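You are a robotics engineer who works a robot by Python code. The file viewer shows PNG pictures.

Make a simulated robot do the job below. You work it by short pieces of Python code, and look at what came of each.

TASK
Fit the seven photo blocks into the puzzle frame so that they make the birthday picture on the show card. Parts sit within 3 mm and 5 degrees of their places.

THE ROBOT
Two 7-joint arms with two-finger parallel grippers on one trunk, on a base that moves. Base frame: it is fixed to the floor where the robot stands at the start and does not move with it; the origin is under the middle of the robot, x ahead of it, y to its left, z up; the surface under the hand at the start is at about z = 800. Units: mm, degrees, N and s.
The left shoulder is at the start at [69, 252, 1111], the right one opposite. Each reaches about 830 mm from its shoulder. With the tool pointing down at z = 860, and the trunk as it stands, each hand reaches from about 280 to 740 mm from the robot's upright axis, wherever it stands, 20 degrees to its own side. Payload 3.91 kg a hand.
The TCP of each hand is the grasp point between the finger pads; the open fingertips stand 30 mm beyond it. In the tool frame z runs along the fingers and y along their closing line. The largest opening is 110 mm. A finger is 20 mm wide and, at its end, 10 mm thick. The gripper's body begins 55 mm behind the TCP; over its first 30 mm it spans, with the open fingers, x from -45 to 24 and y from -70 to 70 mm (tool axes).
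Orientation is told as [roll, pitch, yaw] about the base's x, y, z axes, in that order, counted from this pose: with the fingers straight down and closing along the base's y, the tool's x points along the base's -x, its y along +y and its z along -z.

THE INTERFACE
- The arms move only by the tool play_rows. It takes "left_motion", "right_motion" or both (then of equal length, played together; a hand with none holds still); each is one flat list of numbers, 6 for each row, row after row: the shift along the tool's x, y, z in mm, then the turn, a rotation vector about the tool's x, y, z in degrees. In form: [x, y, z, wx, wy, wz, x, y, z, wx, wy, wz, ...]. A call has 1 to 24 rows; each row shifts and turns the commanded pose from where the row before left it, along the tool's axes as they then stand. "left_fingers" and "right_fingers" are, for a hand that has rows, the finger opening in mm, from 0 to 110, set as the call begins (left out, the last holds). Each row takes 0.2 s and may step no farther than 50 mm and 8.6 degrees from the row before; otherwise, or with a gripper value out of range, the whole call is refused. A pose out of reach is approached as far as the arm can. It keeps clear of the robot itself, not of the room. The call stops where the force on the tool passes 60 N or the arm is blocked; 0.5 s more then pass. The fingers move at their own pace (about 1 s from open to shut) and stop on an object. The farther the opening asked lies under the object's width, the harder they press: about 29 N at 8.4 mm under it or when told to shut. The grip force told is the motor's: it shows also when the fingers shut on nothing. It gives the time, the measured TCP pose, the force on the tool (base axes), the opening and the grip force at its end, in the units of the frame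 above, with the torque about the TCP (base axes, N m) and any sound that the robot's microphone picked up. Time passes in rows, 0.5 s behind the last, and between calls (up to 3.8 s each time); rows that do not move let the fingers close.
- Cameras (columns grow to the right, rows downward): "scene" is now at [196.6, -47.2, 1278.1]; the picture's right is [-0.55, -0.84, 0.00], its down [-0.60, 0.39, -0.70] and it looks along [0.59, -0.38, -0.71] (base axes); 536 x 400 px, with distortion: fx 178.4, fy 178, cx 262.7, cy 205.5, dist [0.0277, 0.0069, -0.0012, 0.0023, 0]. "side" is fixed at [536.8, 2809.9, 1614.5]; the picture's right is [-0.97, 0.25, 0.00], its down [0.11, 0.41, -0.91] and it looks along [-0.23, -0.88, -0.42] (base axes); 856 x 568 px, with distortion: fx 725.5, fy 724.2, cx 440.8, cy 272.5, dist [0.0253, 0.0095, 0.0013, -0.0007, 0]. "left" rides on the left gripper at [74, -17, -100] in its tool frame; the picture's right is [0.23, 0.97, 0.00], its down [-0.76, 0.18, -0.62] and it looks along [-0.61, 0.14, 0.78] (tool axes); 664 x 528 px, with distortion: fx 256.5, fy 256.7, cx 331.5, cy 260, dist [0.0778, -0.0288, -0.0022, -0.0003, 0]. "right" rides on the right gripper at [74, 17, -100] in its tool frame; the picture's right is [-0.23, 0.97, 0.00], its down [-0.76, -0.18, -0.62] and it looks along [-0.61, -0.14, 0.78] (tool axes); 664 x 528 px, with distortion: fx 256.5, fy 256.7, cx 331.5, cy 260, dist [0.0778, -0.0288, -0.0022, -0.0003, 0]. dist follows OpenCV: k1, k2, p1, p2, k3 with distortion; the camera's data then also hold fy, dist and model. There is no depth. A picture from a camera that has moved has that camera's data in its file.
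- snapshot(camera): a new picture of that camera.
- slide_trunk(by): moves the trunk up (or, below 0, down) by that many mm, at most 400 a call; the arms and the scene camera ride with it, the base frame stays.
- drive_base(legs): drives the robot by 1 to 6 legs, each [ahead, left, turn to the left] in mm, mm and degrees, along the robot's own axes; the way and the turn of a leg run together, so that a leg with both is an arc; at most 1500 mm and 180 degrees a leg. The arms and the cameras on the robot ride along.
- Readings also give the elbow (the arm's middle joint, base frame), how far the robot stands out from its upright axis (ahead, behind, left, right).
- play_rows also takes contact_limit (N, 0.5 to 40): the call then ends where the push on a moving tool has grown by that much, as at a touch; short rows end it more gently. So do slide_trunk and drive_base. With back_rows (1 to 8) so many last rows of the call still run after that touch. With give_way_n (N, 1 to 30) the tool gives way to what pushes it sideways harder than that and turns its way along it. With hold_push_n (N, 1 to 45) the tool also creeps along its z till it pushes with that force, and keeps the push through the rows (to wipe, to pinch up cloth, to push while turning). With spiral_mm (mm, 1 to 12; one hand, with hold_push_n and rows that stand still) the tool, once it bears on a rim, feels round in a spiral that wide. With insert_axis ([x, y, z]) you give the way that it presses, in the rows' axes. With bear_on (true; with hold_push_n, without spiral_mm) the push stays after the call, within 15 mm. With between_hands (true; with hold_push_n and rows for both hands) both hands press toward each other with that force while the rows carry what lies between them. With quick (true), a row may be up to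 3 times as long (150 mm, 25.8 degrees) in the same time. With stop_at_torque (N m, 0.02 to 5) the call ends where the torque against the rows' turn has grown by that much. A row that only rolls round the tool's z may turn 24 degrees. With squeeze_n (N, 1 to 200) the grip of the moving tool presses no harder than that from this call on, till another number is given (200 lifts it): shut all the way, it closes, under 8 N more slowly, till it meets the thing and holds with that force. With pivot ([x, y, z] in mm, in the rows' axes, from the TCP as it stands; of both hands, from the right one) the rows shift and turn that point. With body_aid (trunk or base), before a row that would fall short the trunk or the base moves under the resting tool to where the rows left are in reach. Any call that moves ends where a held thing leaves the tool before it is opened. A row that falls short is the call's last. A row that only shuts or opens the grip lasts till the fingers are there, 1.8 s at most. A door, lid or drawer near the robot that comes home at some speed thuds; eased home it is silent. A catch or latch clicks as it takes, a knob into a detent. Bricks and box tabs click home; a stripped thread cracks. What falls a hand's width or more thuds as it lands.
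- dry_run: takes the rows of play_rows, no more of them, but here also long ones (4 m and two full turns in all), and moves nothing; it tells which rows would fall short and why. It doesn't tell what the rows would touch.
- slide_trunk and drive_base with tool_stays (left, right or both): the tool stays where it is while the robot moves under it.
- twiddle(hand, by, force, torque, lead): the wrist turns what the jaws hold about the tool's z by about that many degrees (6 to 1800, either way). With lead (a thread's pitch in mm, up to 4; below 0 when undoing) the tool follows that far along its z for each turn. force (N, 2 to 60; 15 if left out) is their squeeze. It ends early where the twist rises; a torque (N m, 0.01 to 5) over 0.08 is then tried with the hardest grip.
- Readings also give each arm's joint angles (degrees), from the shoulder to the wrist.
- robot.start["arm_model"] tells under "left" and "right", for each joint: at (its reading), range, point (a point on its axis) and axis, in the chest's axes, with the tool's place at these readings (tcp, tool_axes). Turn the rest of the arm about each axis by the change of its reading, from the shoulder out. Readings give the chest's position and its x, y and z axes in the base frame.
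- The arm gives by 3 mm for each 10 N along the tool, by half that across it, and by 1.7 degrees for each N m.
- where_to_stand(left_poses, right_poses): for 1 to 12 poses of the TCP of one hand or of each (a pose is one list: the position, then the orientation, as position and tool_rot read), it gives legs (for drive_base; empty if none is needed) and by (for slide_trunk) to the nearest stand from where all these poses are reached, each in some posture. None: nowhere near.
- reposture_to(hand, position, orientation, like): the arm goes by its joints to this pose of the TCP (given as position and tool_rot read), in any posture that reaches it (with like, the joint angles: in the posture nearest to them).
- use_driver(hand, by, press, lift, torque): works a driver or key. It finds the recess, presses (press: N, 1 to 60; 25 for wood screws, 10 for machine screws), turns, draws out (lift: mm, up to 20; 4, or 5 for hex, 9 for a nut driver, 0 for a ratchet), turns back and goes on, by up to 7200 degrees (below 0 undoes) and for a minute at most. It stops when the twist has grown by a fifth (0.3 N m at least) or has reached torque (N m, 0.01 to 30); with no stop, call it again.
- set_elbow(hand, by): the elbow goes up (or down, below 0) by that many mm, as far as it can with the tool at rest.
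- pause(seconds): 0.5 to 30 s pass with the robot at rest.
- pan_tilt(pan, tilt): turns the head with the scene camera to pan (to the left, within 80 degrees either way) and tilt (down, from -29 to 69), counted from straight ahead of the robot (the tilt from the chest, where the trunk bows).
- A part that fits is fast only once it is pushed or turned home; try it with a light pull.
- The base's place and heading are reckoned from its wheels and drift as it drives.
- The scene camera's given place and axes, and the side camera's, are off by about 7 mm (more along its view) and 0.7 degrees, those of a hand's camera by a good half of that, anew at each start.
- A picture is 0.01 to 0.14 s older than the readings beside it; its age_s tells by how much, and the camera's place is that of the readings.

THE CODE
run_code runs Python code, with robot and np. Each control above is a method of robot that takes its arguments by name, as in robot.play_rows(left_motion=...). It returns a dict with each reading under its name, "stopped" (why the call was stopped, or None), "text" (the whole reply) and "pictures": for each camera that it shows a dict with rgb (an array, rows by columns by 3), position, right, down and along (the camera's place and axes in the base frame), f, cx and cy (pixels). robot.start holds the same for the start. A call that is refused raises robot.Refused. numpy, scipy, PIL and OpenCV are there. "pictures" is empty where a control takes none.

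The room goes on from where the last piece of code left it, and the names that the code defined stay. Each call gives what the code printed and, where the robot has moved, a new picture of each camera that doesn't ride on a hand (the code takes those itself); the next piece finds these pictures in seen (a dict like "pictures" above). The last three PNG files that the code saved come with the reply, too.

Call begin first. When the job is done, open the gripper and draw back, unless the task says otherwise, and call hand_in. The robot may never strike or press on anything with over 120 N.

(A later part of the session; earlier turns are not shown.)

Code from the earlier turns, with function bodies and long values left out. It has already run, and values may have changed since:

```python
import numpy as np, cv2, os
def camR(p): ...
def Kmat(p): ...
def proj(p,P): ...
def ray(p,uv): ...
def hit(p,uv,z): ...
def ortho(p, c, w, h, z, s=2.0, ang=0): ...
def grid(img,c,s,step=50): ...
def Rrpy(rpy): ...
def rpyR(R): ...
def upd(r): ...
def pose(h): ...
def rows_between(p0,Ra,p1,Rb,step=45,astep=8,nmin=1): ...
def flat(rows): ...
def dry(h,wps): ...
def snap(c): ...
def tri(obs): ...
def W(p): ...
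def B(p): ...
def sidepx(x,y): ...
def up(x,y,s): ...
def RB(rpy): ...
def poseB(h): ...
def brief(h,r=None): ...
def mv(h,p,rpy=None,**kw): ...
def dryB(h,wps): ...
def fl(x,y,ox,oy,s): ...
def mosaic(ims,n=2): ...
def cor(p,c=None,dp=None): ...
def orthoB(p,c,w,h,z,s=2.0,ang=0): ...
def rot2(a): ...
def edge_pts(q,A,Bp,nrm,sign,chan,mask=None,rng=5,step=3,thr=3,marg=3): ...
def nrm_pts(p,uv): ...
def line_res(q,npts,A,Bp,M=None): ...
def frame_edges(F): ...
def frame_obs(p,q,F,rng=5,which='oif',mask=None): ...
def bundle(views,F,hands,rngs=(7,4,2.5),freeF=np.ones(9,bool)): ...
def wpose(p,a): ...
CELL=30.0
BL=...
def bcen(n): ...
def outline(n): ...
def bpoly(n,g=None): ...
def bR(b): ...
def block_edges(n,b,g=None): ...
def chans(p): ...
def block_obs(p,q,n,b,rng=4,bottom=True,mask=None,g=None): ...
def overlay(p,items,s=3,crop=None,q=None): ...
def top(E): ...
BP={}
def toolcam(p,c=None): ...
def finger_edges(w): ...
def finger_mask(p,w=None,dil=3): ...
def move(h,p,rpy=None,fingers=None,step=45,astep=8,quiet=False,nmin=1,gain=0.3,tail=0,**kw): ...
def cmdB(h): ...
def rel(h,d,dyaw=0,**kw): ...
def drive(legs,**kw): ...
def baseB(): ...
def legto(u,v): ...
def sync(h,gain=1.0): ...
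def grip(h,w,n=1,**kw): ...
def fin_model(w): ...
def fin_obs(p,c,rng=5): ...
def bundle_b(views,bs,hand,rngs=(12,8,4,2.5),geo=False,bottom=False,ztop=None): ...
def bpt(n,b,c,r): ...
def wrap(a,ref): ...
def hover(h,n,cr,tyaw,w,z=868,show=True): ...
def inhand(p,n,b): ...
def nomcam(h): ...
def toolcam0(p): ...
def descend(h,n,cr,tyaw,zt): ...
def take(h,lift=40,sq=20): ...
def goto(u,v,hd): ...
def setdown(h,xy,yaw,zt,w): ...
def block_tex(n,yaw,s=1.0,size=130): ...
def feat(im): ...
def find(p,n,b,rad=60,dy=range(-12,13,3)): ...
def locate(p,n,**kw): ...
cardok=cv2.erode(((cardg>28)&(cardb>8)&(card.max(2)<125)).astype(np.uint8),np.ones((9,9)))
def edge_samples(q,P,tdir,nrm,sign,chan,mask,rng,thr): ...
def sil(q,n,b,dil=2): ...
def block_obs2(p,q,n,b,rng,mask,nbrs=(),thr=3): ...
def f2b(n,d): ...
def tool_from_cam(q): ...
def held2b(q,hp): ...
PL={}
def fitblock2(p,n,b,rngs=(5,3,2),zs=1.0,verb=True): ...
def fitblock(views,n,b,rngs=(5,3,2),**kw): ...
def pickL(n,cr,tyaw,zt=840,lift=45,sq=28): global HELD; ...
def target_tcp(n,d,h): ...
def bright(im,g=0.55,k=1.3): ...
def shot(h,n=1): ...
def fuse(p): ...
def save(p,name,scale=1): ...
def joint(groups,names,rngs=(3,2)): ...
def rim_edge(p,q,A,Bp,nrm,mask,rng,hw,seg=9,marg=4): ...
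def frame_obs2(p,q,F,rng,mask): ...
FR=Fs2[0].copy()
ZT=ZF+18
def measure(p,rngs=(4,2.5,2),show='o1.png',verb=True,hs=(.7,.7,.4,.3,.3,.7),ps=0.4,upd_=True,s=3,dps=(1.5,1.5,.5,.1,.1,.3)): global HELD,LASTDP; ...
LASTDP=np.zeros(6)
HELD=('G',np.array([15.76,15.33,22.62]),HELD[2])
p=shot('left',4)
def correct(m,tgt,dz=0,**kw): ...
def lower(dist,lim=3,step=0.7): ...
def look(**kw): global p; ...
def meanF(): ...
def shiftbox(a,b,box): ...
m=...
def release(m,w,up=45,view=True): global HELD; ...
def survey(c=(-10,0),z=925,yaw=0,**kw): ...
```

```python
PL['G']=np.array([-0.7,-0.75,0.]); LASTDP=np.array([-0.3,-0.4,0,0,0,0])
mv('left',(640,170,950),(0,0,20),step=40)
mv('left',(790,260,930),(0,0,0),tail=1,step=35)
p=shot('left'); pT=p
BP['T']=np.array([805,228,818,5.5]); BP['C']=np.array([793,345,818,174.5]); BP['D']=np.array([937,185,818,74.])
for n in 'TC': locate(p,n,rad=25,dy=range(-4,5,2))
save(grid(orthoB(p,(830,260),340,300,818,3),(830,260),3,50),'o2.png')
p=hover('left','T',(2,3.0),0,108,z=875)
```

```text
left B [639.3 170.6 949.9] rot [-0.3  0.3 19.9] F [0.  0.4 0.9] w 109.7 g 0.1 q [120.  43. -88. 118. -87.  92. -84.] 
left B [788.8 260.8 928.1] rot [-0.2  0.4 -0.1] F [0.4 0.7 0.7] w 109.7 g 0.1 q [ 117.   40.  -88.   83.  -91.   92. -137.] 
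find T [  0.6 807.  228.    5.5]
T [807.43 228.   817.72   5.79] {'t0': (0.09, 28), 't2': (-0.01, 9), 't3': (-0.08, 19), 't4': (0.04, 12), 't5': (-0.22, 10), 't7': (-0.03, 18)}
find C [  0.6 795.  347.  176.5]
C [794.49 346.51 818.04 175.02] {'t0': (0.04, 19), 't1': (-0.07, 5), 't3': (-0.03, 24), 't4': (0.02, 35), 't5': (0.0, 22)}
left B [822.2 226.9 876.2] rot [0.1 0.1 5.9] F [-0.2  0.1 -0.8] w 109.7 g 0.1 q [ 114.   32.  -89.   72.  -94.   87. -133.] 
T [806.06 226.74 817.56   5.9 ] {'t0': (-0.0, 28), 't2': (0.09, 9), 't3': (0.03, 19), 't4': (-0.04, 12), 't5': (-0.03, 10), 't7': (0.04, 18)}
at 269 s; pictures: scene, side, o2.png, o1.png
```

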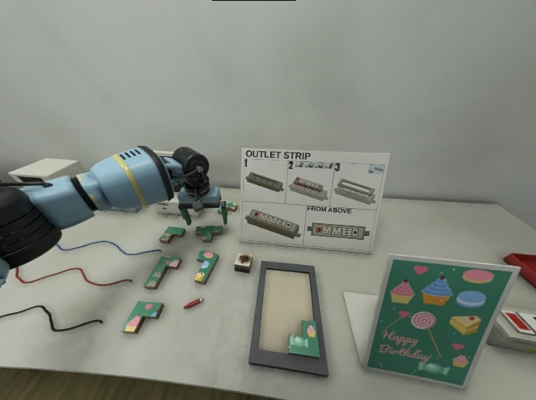

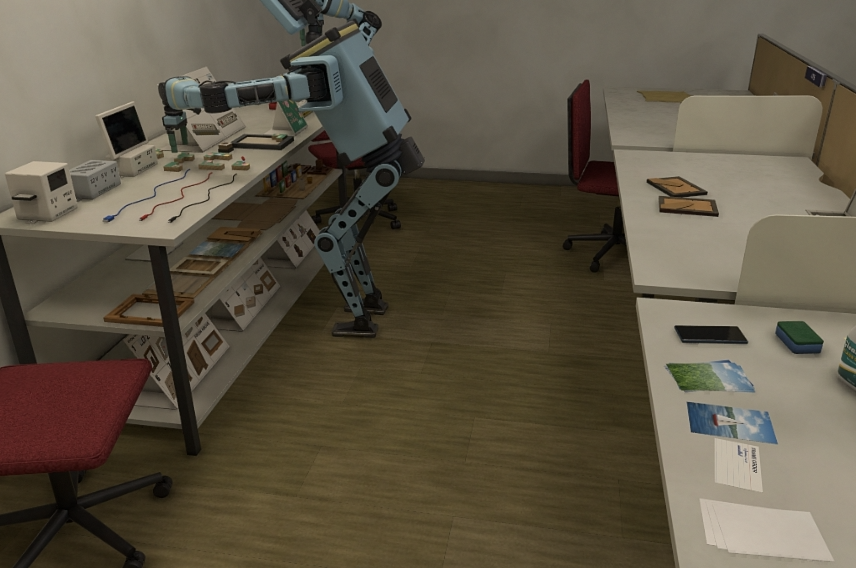

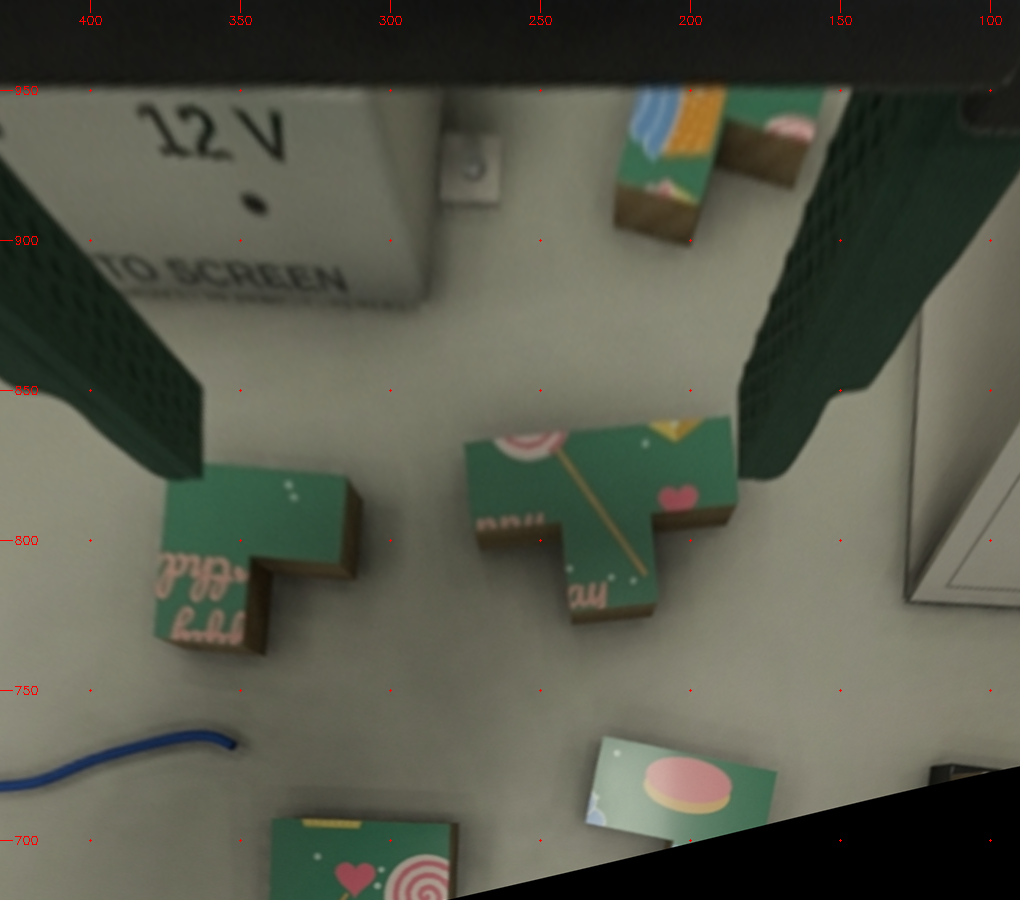

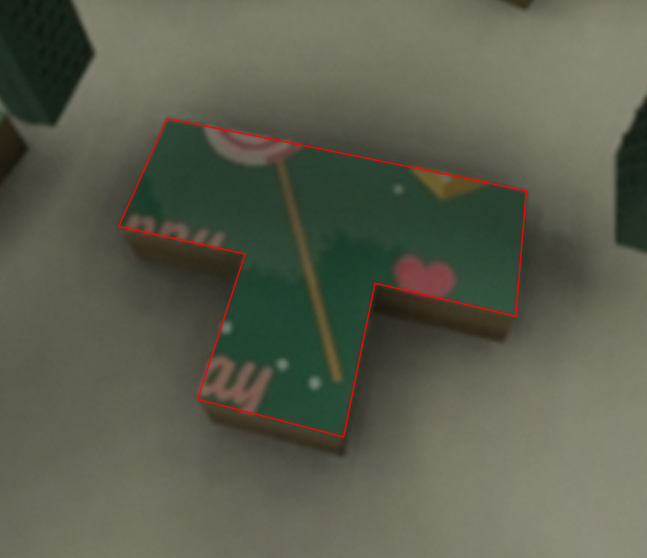

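```python
def approach(n,d,via=(),h=21):
    for v_ in via: mv('left',v_[0],v_[1],step=30,astep=7,quiet=True)
    t,yaw=target_tcp(n,d,h+20); t[:2]-=LASTDP[:2]
    yaw=wrap(yaw,cmdB('left')[1][2])
    mv('left',t,(0,0,yaw),step=25,astep=6,tail=1,quiet=True)
    mv('left',t-[0,0,20],(0,0,yaw),step=5,tail=2)
    return look(hs=(1,1,.7,.3,.3,1))
ok=pickL('T',(2,3.0),0,zt=839.5,lift=65)
if ok: m=approach('T',(2.5,1.8,0),via=[((660,200,905),(0,0,0)),((600,40,900),(0,0,-3))],h=22)
```

```text
every row is in reach
left B [822.1 227.7 839. ] rot [0.1 0.1 5.9] F [-0.1 -0.2  0.9] w 109.7 g 0.0 q [ 110.   31.  -90.   70.  -96.   84. -134.] 
T [805.73 228.11 818.08   6.03] {'t0': (0.02, 28), 't2': (0.13, 9), 't3': (-0.0, 19), 't4': (-0.06, 12), 't5': (-0.11, 10), 't7': (0.1, 18)}
grip point in tool [ 0.6  1.6 21.2]
left B [822.  227.7 838.9] rot [0.1 0.1 5.9] F [ 0.3  0.8 -0.2] w 88.1 g 29.0 q [ 110.   31.  -90.   70.  -96.   84. -134.] 
T [805.8  226.99 818.19   6.13] {'t0': (0.01, 28), 't2': (0.07, 8), 't3': (0.02, 19), 't4': (-0.09, 12), 't5': (0.04, 10)}
in hand [15.58  0.4  21.01]
left B [820.7 228.1 902.2] rot [0.1 0.  5.9] F [-0.9 -0.1 -0.4] w 88.1 g 28.5 q [ 116.   32.  -88.   73.  -93.   90. -133.] 
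left B [577.6 -42.1 874.2] rot [-0.2  0.  -3. ] F [ 1.  -0.2  0.2] w 88.1 g 29.3 q [112.   7. -92. 106. -97.  89. -83.] 
 res Fo1:-0.13(8) Fo2:0.30(6) Fi2:-0.65(5) Fo3:-0.00(11) Fi3:-0.39(10) G.t0:0.04(13) G.t1:0.09(19) G.t2:0.18(10) G.t3:-0.06(7) G.t4:0.24(28) G.t5:-0.14(18) Ht0:0.02(28) Ht5:-0.01(10)
 dp [-0.29  0.18 -0.21 -0.16 -0.    0.1 ] dh [ 0.08 -0.01  0.03  0.03  0.02  0.22]
 placed G [-0.59 -0.77  0.  ]±0.15
 HELD T dx,dy,h,yaw,roll,pitch [ 2.22  2.59 22.04  0.   -0.41 -0.01] sd [0.47 0.24 0.63 0.28 0.32 0.31]
at 282 s; pictures: scene, side, o1.png
```

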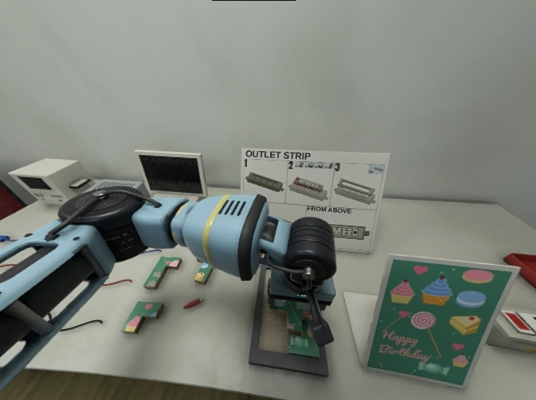

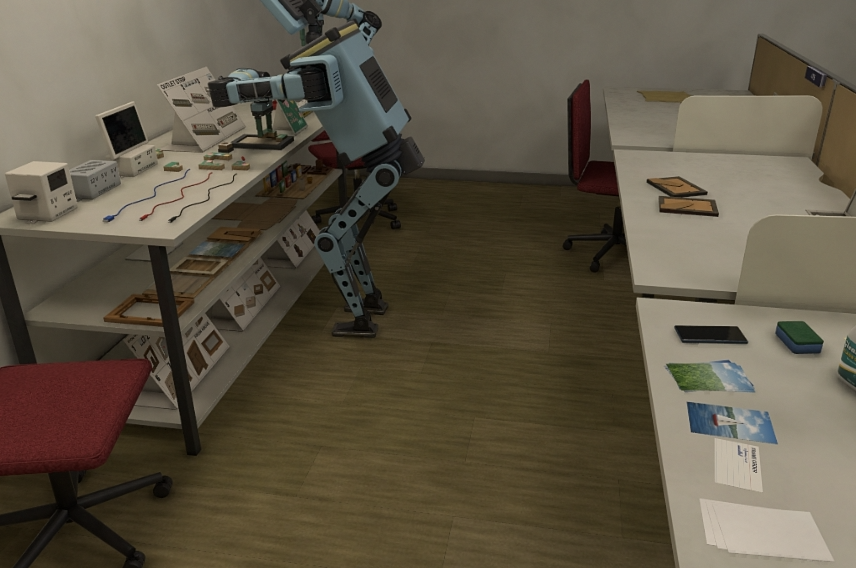

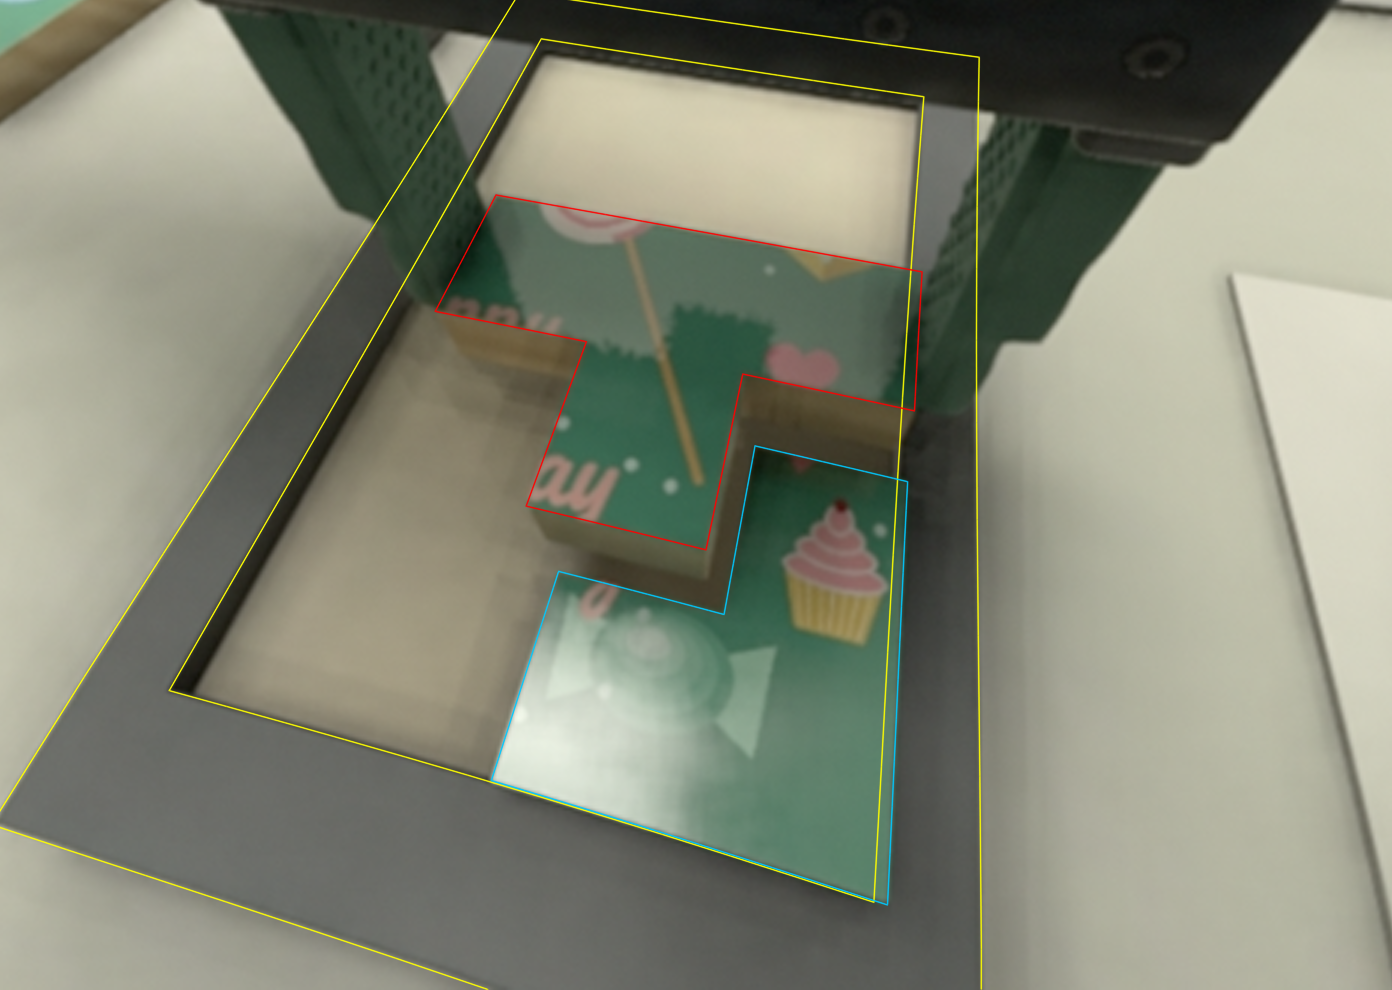

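```python
def block_obs2(p,q,n,b,rng,mask,nbrs=(),thr=3):
    P2,N=bpoly(n); R=bR(b); gr=chans(p)[0]; obs=[]; occ={c for m in nbrs for c in BL[m]}; lift=min(18,max(0,b[2]-ZT))
    for k in range(len(P2)):
        A,Bp=P2[k],P2[(k+1)%len(P2)]; L=np.linalg.norm(Bp-A); d=(Bp-A)/L
        S2=A+np.arange(1.8,L-1.7,1.2)[:,None]*d; pic=S2+bcen(n)*CELL; ok=np.ones(len(S2),bool)
        for dd in(0.8,2.0):
            x=pic-dd*N[k]; ok&=cardok[np.clip(((90-x[:,0])*5).astype(int),0,899),np.clip(((60-x[:,1])*5).astype(int),0,599)]>0
        mid=R@np.r_[(A+Bp)/2,0]+b[:3]; cv=q['position']-mid; wall=(cv@(R@np.r_[N[k],0]))/cv[2]*lift*256/np.linalg.norm(cv)
        if wall<3.5:
            for sh in(-2,2):
                x=pic+3*N[k]+sh*d; ok&=np.array([(int(np.floor((60-a[1])/30)),int(np.floor((90-a[0])/30))) not in occ for a in x])
        P=np.c_[S2[ok],np.zeros(ok.sum())]@R.T+b[:3]
        o=edge_samples(q,P,R@np.r_[d,0],R@np.r_[N[k],0],-1,gr,mask,rng,thr)
        if len(o)>2: obs.append(('t%d'%k,nrm_pts(p,o)))
    return obs
m=look(show=None)
correct(m,(2.0,1.2,0),dz=-2); m=look(show=None,verb=False)
r=lower(m[2]-9.5,step=1); m=look(show=None,verb=False)
if not r['stopped']:
    r=lower(m[2]+3); m=look()
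```

```text
res Fo1:-0.12(8) Fo2:0.31(6) Fi2:-0.62(5) Fo3:0.00(11) Fi3:-0.38(10) G.t0:0.07(13) G.t1:0.08(19) G.t2:0.13(10) G.t3:-0.00(7) G.t4:0.22(28) G.t5:-0.16(17) Ht0:0.06(28) Ht2:0.07(8) Ht4:-0.02(12) Ht5:-0.04(10)
 dp [-0.25  0.03 -0.26 -0.12  0.    0.11] dh [-0.03 -0.03 -0.05 -0.01  0.1  -0.14]
 placed G [-0.57 -0.81  0.02]±0.15
 HELD T dx,dy,h,yaw,roll,pitch [ 2.23  2.53 22.05  0.15 -0.35  0.1 ] sd [0.22 0.18 0.3  0.21 0.3  0.27]
 placed G [-0.6  -0.79  0.05]±0.15
 HELD T dx,dy,h,yaw,roll,pitch [ 2.45  1.   20.51  0.12 -0.38  0.15] sd [0.22 0.18 0.29 0.22 0.3  0.26]
left B [577.8 -45.  860.8] rot [-0.2  0.1 -3. ] F [ 0.4  0.3 -0.4] w 88.1 g 29.5 q [111.   7. -93. 105. -98.  88. -83.] 
  went 11.0 of 11.0 
 placed G [-0.45 -0.86  0.02]±0.17
 HELD T dx,dy,h,yaw,roll,pitch [ 2.66  1.04  8.91  0.12 -0.24  0.32] sd [0.22 0.17 0.3  0.22 0.29 0.27]
left B [577.2 -45.7 850.5] rot [-0.1 -0.1 -3.7] F [-0.6  0.3 -0.2] w 88.1 g 29.0 q [ 110.    6.  -94.  105. -100.   87.  -84.] 
  went 10.1 of 11.9 stopped in row 17 (left hand): the force on the tool changed
 res Fo1:-0.18(8) Fo2:0.23(5) Fi2:-0.50(5) Fo3:0.09(11) Fi3:-0.34(8) G.t3:0.08(7) G.t4:-0.01(27) G.t5:0.13(20) Ht0:0.00(28) Ht5:0.05(10)
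 dp [ 1.09 -0.59  0.11  0.    0.2   0.05] dh [-0.07 -0.06 -0.01  0.05  0.02  0.12]
 placed G [-0.39 -0.84  0.19]±0.18
 HELD T dx,dy,h,yaw,roll,pitch [ 2.85  0.04 -0.72 -0.45 -0.29  0.41] sd [0.3  0.18 0.39 0.28 0.3  0.34]
at 289 s; pictures: scene, side, o1.png
```

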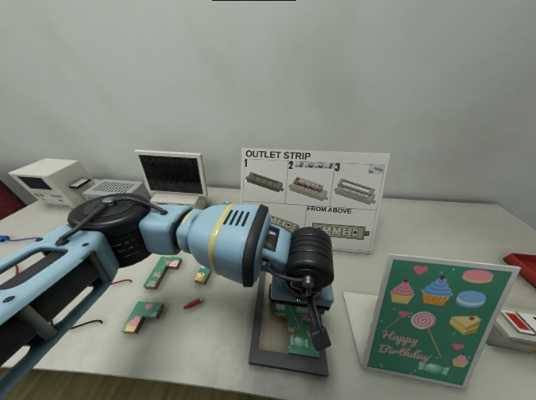

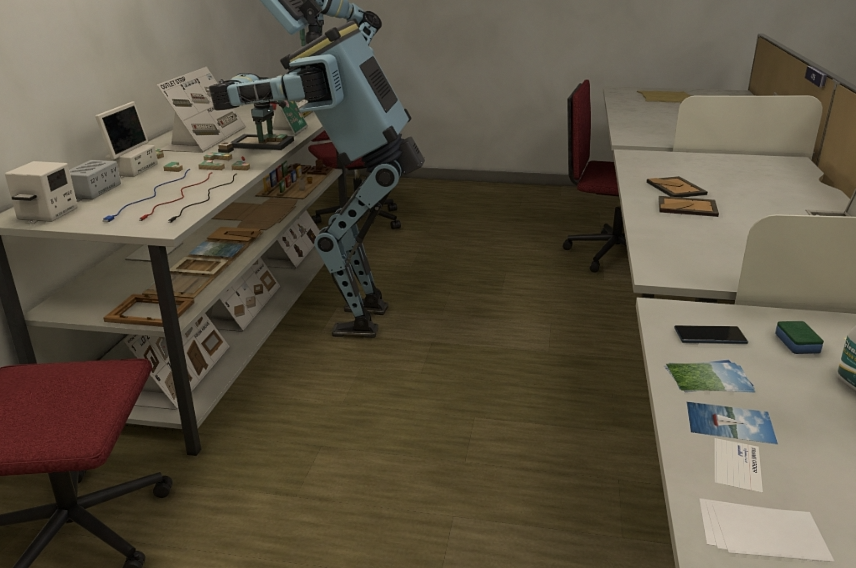

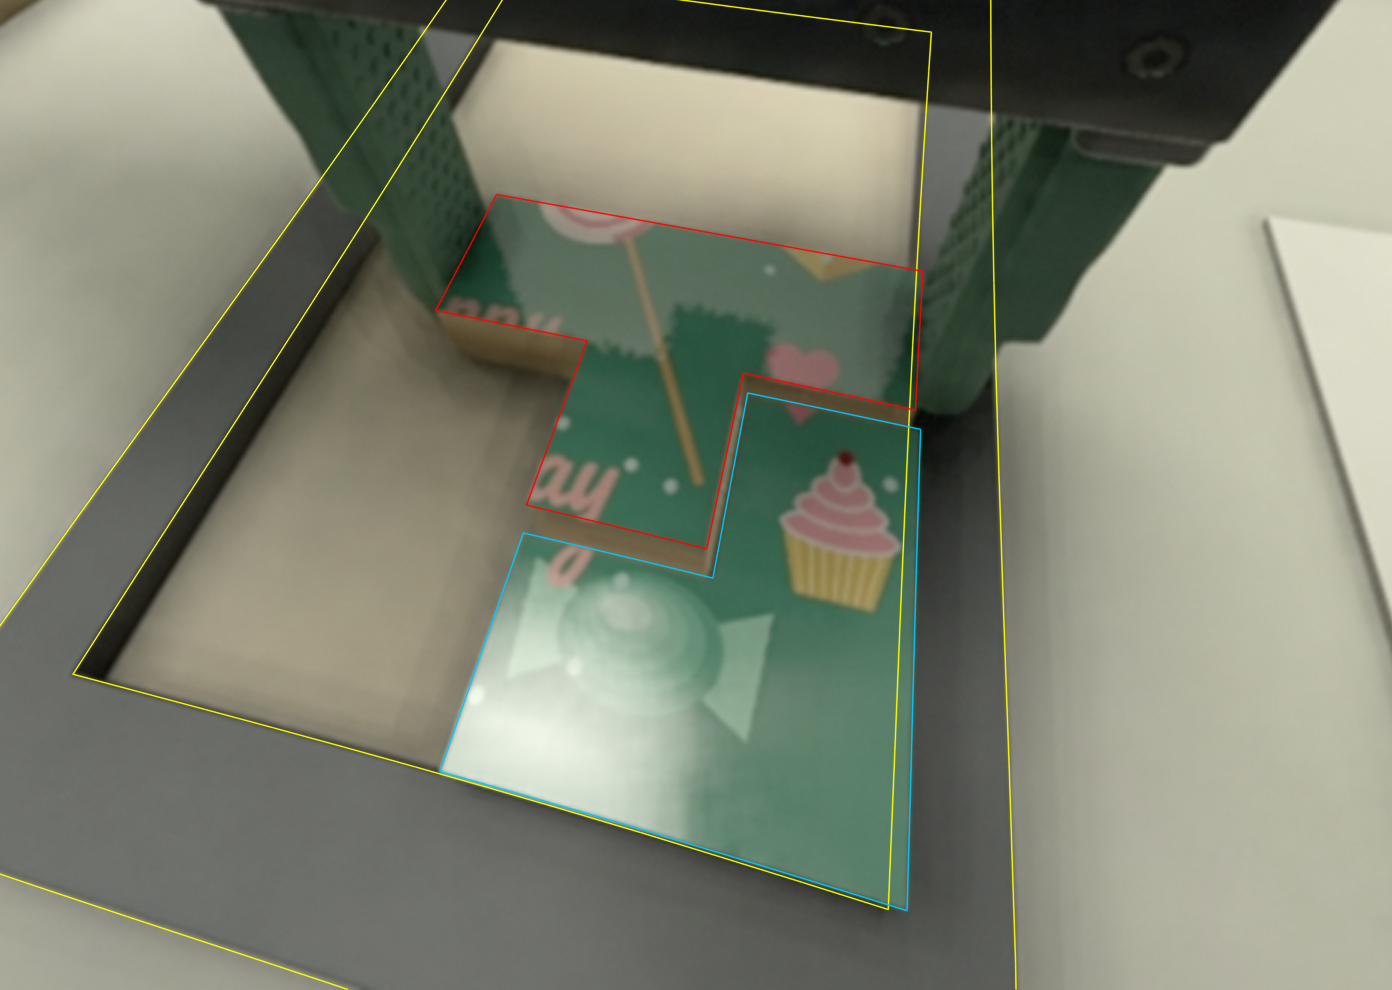

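```python
correct(m,(1.0,-0.5,0),dz=0.4,step=0.4,tail=2); meanF(); m=look(show=None)
if abs(m[3])>0.3 or m[1]>-0.3 or abs(m[0]-1)>0.6:
    correct(m,(1.0,-0.7,0),step=0.3,tail=2); meanF(); m=look(show=None)
```

```text
meanF [-0.    0.13 -0.17] M [0.05 0.03 0.03]
 res Fo1:-0.12(8) Fo2:0.31(7) Fi2:-0.62(5) Fo3:0.10(11) Fi3:-0.34(7) G.t3:0.07(7) G.t4:0.04(27) G.t5:0.09(20) Ht0:-0.00(28) Ht5:0.06(10)
 dp [ 0.48 -0.56 -0.75 -0.01  0.19  0.03] dh [-0.03  0.04 -0.01  0.04  0.01  0.04]
 placed G [-0.42 -0.89  0.08]±0.18
 HELD T dx,dy,h,yaw,roll,pitch [ 0.4  -0.75 -0.67 -0.01 -0.31  0.43] sd [0.3  0.17 0.39 0.28 0.3  0.34]
at 291 s; pictures: scene, side
```

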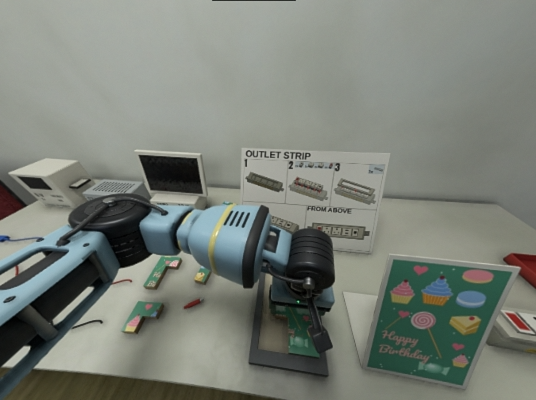

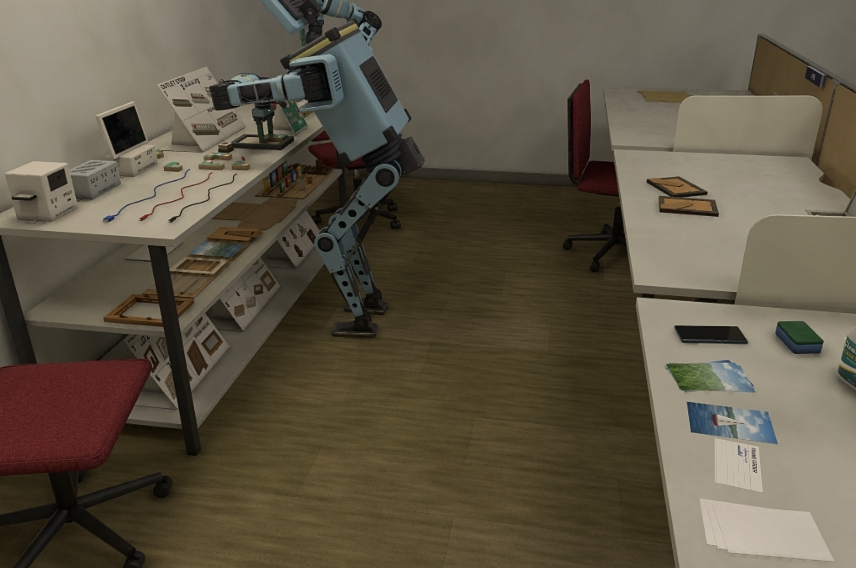

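```python
correct(m,(1.2,-0.7,0),step=0.3,tail=2); meanF(); m=look(show=None,verb=False)
release(m,100); survey((-5,0),925,ps=0.6)
```

```text
meanF [0.   0.04 0.03] M [ 0.02 -0.   -0.02]
 placed G [-0.46 -0.89  0.07]±0.19
 HELD T dx,dy,h,yaw,roll,pitch [ 1.42 -0.68 -0.68 -0.08 -0.36  0.41] sd [0.31 0.18 0.39 0.29 0.31 0.34]
left B [575.1 -45.6 897.2] rot [-0.1  0.  -3.2] F [ 0.2 -0.5 -0.1] w 100.1 g 0.1 q [114.   6. -90. 106. -95.  91. -82.] 
 res Fo0:-0.05(16) Fi0:0.05(12) Fo1:0.05(15) Fo2:-0.00(4) Fo3:-0.00(24) Fi3:0.10(19) G.t3:-0.06(7) G.t4:-0.02(46) G.t5:-0.08(20) T.t0:0.01(28) T.t5:0.03(10) T.t7:-0.04(18)
 dp [-0.04 -0.17 -0.47  0.02  0.02  0.03] dh [-0. -0. -0. -0.  0.  0.]
 placed G [-0.72 -0.64  0.23]±0.12 | T [ 1.   -0.62 -0.  ]±0.14
at 298 s; pictures: scene, side, o1.png
```

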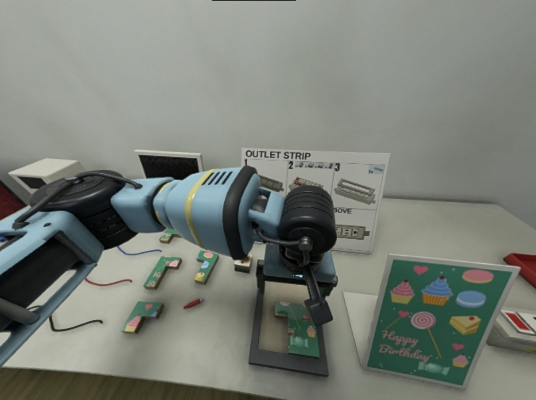

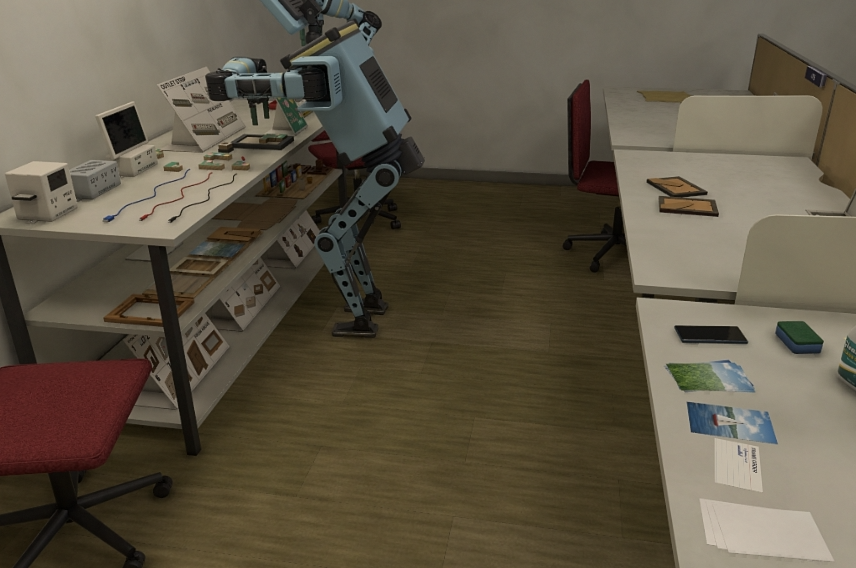

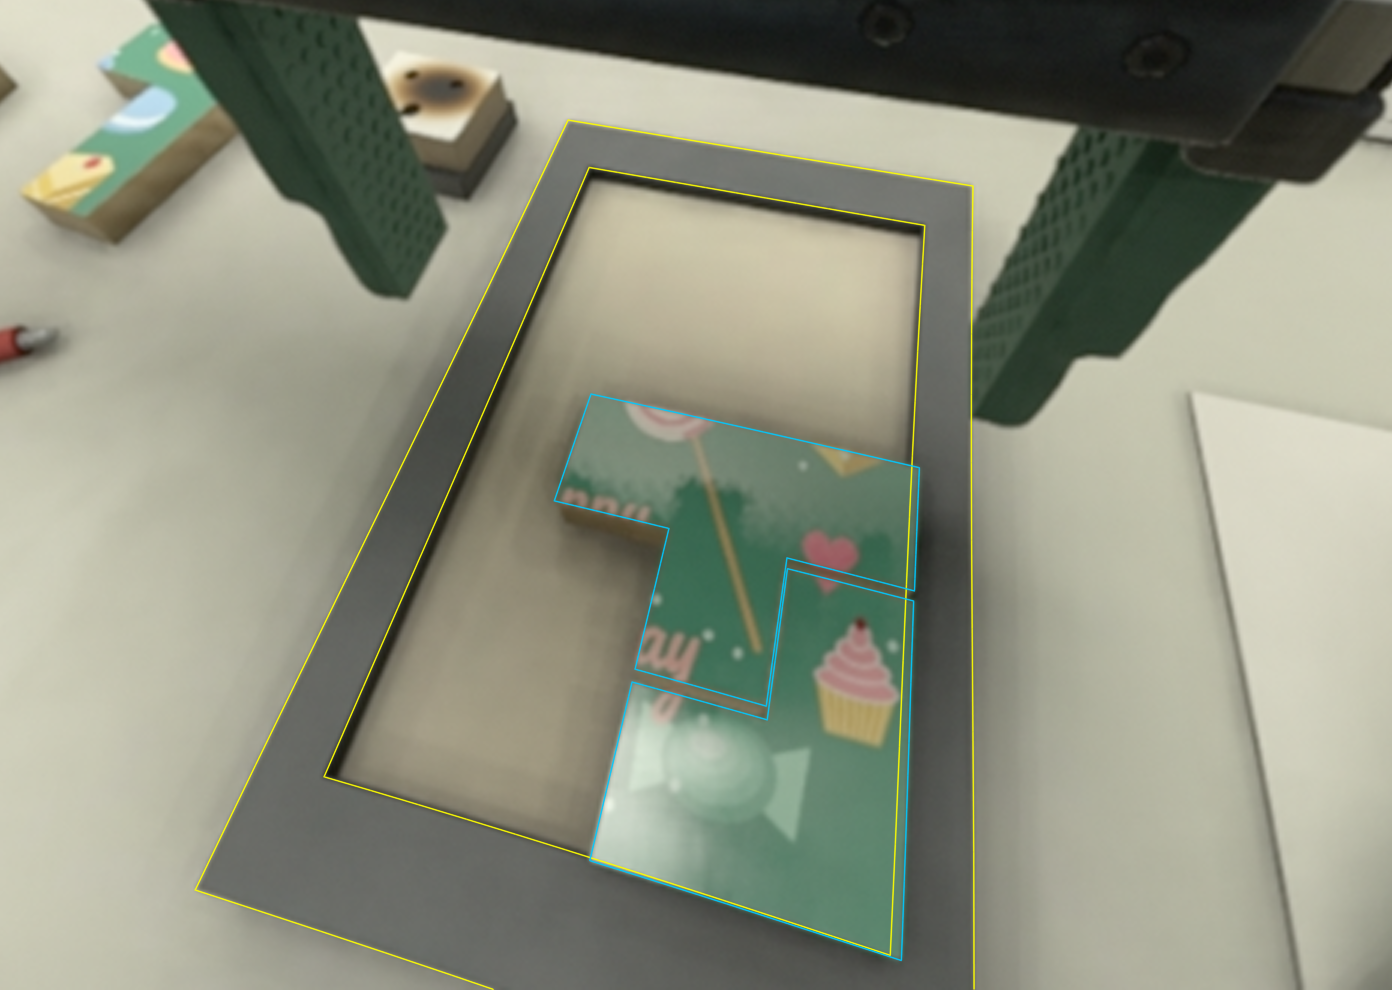

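```python
mv('left',(640,170,960),(0,0,70),step=40,fingers=60)
mv('left',(710,280,950),(0,0,170),step=40)
mv('left',(730,300,940),(0,0,262),step=40)
mv('left',(800,335,905),(0,0,265),step=30,tail=1)
p=shot('left'); locate(p,'C',rad=25,dy=range(-4,5,2))
p=hover('left','C',(-0.05,5),90,46,z=872)
```

```text
left B [637.5 169.7 959.8] rot [-0.1 -0.1 69.9] F [0.1 0.5 0.2] w 59.8 g 0.0 q [119.  43. -83. 118. -87.  96. -33.] 
left B [711.1 280.7 951.3] rot [ -0.5   0.3 170.2] F [-1.   0.1 -0.7] w 59.8 g 0.1 q [118.  53. -84. 104. -90.  96.  43.] 
left B [730.3 299.6 939.1] rot [  0.   -0.1 -97.9] F [ 0.  -1.3  0.1] w 59.8 g 0.0 q [117.  53. -84.  99. -90.  94. 129.] 
left B [801.1 336.1 904.4] rot [  0.   -0.2 -95.3] F [0.4 0.2 1. ] w 59.8 g 0.2 q [114.  46. -86.  78. -93.  90. 117.] 
find C [  1.02 793.49 346.51 175.02]
C [794.08 346.41 816.77 175.07] {'t0': (0.05, 19), 't1': (-0.0, 5), 't3': (-0.01, 29), 't4': (0.06, 46), 't5': (-0.01, 22)}
left B [806.6 326.8 873.2] rot [  0.1  -0.1 -95.4] F [-0.4  0.2  0.1] w 45.6 g 0.1 q [111.  44. -87.  75. -94.  87. 117.] 
C [793.28 346.51 816.91 175.1 ] {'t0': (0.09, 19), 't1': (-0.06, 5), 't3': (-0.02, 29), 't4': (0.1, 46), 't5': (-0.03, 22)}
at 308 s; pictures: scene, side, o1.png
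```

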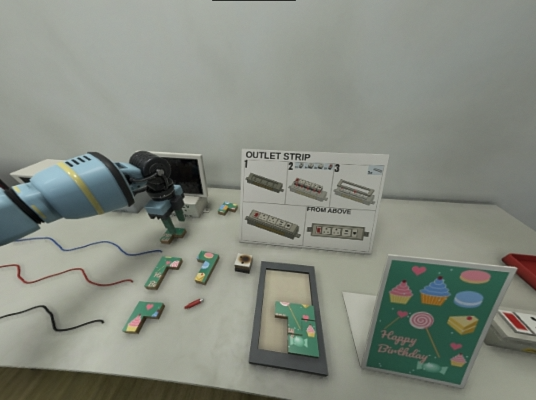

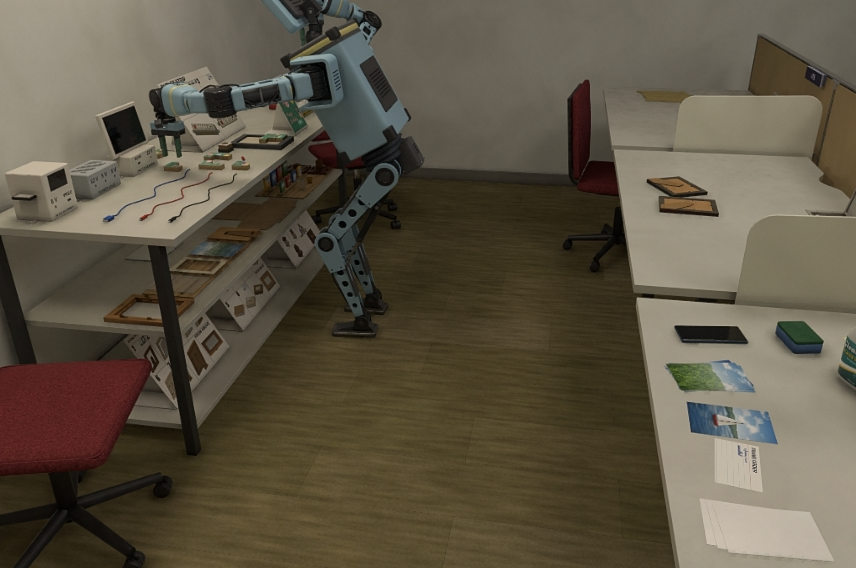

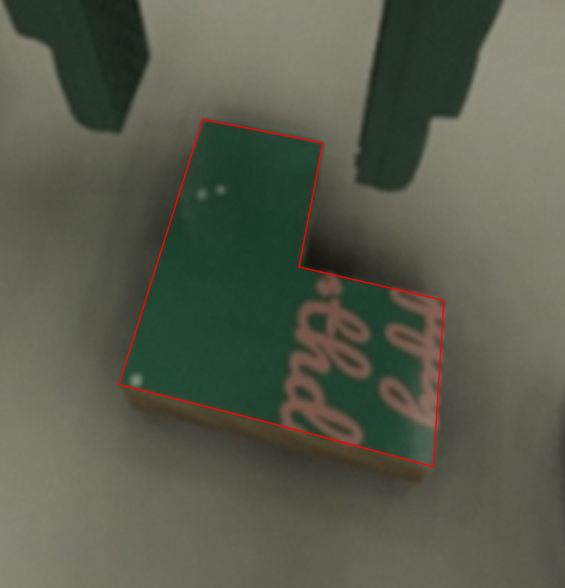

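```python
ok=pickL('C',(-0.05,5),90,zt=839,lift=65)
if ok: m=approach('C',(0.4,-0.25,0),via=[((700,270,920),(0,0,200)),((620,150,920),(0,0,130)),((550,50,905),(0,0,87))],h=23)
```

```text
every row is in reach
left B [805.9 328.6 838.5] rot [ -0.1   0.5 -94.9] F [-0.2  0.  -0.9] w 45.6 g 0.1 q [108.  43. -88.  74. -96.  84. 117.] 
C [793.05 346.3  817.12 174.98] {'t0': (0.13, 19), 't1': (-0.08, 5), 't3': (-0.06, 29), 't4': (0.06, 46), 't5': (0.01, 22)}
grip point in tool [-0.2 -0.  21.6]
left B [805.9 328.8 838.4] rot [  0.   -0.1 -95. ] F [-1.   0.5 -0.4] w 28.3 g 28.4 q [108.  43. -88.  74. -96.  83. 117.] 
C [793.57 345.86 817.16 175.57] {'t1': (-0.02, 5), 't3': (-0.02, 29), 't4': (0.02, 23), 't5': (0.01, 19)}
in hand [ 16.27 -14.73  21.48]
left B [807.1 327.5 904.6] rot [  0.   -0.1 -95. ] F [ 0.2 -0.   0. ] w 28.3 g 29.6 q [114.  44. -85.  76. -94.  90. 118.] 
left B [519.9  18.1 875.6] rot [-0.3 -0.1 86.6] F [-0.7  0.7 -0.1] w 28.3 g 28.8 q [113.  16. -94. 125. -98.  89.  17.] 
 res Fo0:0.20(2) Fi0:-0.07(7) Fo2:-0.02(8) Fo3:-0.00(15) Fi3:-0.10(13) G.t4:0.01(43) T.t0:0.02(24) T.t7:0.01(18) Ht1:-0.02(5) Ht3:-0.01(29) Ht4:-0.00(23) Ht5:0.00(16)
 dp [-0.21 -0.13 -0.24  0.04 -0.03  0.07] dh [ 0.18  0.13 -0.06  0.1   0.02  0.36]
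 placed G [-0.72 -0.64  0.13]±0.4 | T [ 0.86 -0.93 -0.11]±0.16
 HELD C dx,dy,h,yaw,roll,pitch [ 0.82 -0.68 23.72 -0.2   0.14 -0.3 ] sd [0.18 0.29 0.35 0.17 0.28 0.32]
at 323 s; pictures: scene, side, o1.png
```

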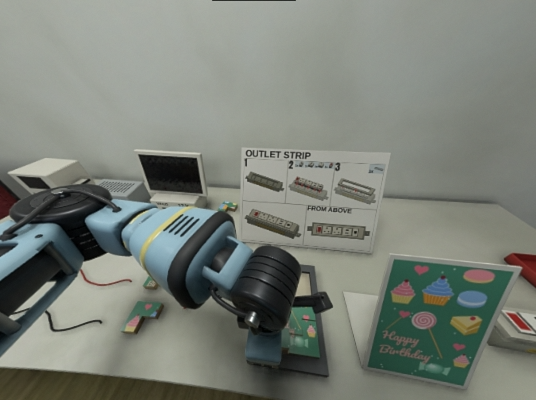

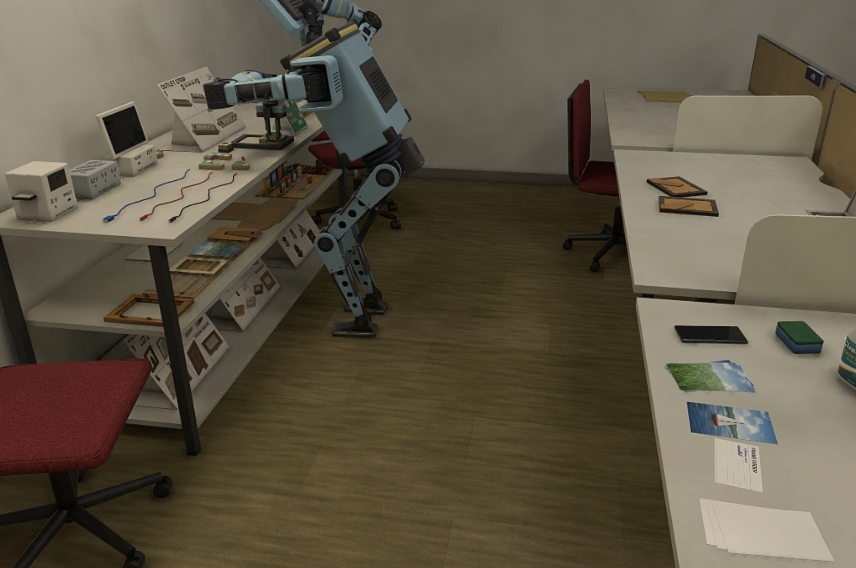

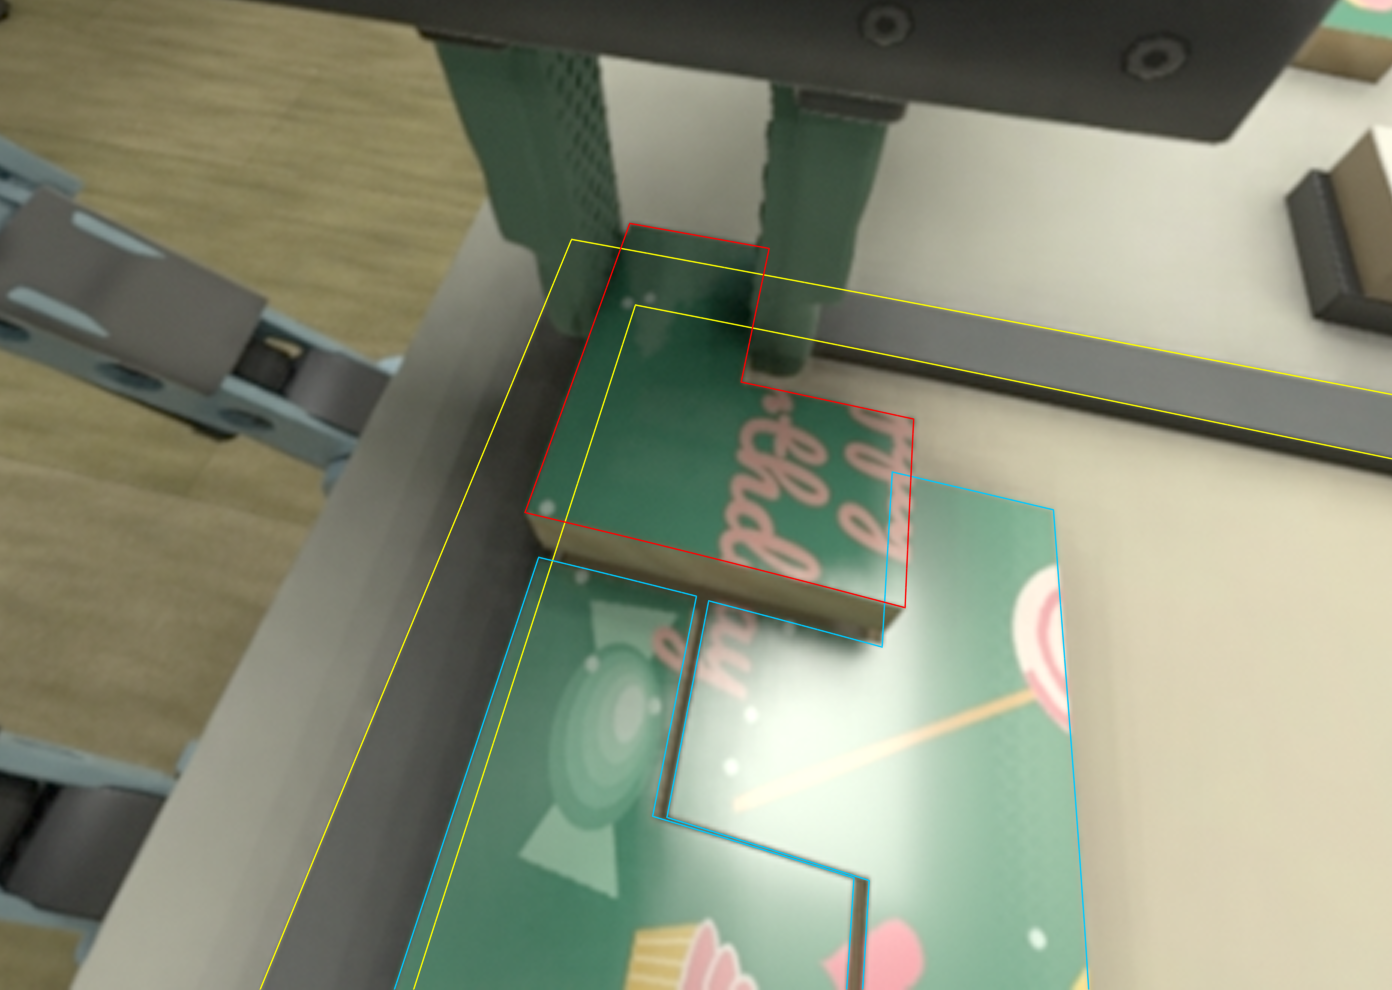

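```python
def insert(t1,t2,hend=None,hmid=9.5):
    global m
    correct(m,t1,dz=min(0,19.5-m[2])); m=look(show=None,verb=False)
    if abs(m[0]-t1[0])>0.6 or abs(m[1]-t1[1])>0.6 or abs(m[3]-t1[2])>0.4:
        correct(m,t1); m=look(show=None,verb=False)
    r=lower(m[2]-hmid,step=0.8); m=look(show=None,verb=False)
    if r['stopped']: look(); return 'stop1'
    for i in range(3):
        correct(m,t2,step=0.4,tail=2); f=meanF(); m=look(show=None,verb=False)
        if (abs(m[0]-t2[0])<0.3 and abs(m[1]-t2[1])<0.3 and abs(m[3]-t2[2])<0.3) or np.linalg.norm(f)>1.5: break
    r=lower(m[2]+2.5 if hend is None else m[2]-hend,step=0.6); m=look()
    return 'done'
print(insert((-0.6,0.7,0),(0.55,-0.55,0)))
```

```text
placed G [-0.68 -0.64  0.13]±0.4 | T [ 0.9  -0.95 -0.08]±0.15
 HELD C dx,dy,h,yaw,roll,pitch [ 0.66  0.38 19.   -0.11  0.04 -0.35] sd [0.17 0.27 0.31 0.17 0.26 0.29]
 placed G [-0.69 -0.64  0.15]±0.4 | T [ 0.83 -0.94 -0.09]±0.14
 HELD C dx,dy,h,yaw,roll,pitch [-1.    0.45 19.36 -0.17  0.03 -0.45] sd [0.17 0.26 0.31 0.17 0.26 0.3 ]
left B [517.1  21.2 861.2] rot [-0.3 -0.1 86.6] F [ 0.4 -0.7 -0.1] w 28.3 g 29.0 q [ 112.   16.  -95.  125. -100.   88.   17.] 
  went 9.9 of 9.9 
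 placed G [-0.66 -0.64  0.19]±0.4 | T [ 0.81 -0.96 -0.13]±0.16
 HELD C dx,dy,h,yaw,roll,pitch [-0.68  1.15  9.61 -0.26  0.13 -0.49] sd [0.17 0.29 0.36 0.18 0.29 0.3 ]
 meanF [ 0.01  0.04 -0.41] M [0.01 0.02 0.  ]
 placed G [-0.66 -0.64  0.21]±0.4 | T [ 0.84 -1.02 -0.14]±0.16
 HELD C dx,dy,h,yaw,roll,pitch [ 0.53 -0.76  9.65 -0.35  0.55 -0.34] sd [0.18 0.34 0.4  0.18 0.4  0.34]
 meanF [-0.01  0.22 -0.26] M [0.   0.02 0.  ]
 placed G [-0.66 -0.64  0.17]±0.4 | T [ 0.84 -0.97 -0.16]±0.16
 HELD C dx,dy,h,yaw,roll,pitch [ 0.68 -0.52  9.49  0.13  0.57 -0.29] sd [0.16 0.27 0.31 0.17 0.27 0.3 ]
left B [518.7  18.4 851.1] rot [-0.2 -0.1 87.2] F [ 0.9 -0.   0.3] w 28.3 g 28.5 q [ 111.   16.  -96.  124. -102.   88.   18.] 
  went 9.8 of 12.0 stopped in row 20 (left hand): the force on the tool changed
 res Fo2:-0.01(9) Fo3:0.10(16) Fi3:-0.14(13) G.t4:-0.00(42) T.t0:-0.01(24) T.t7:-0.00(18) Ht1:-0.01(5) Ht4:-0.00(23) Ht5:-0.01(19)
 dp [ 0.68 -0.52 -0.28  0.03 -0.02 -0.16] dh [-0.04  0.03 -0.02 -0.04 -0.03 -0.06]
 placed G [-0.58 -0.64  0.16]±0.4 | T [ 1.17 -1.18 -0.19]±0.34
 HELD C dx,dy,h,yaw,roll,pitch [ 0.67 -0.82 -0.01  0.17  0.61 -0.26] sd [0.24 0.39 0.53 0.26 0.27 0.3 ]
done
at 336 s; pictures: scene, side, o1.png
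```

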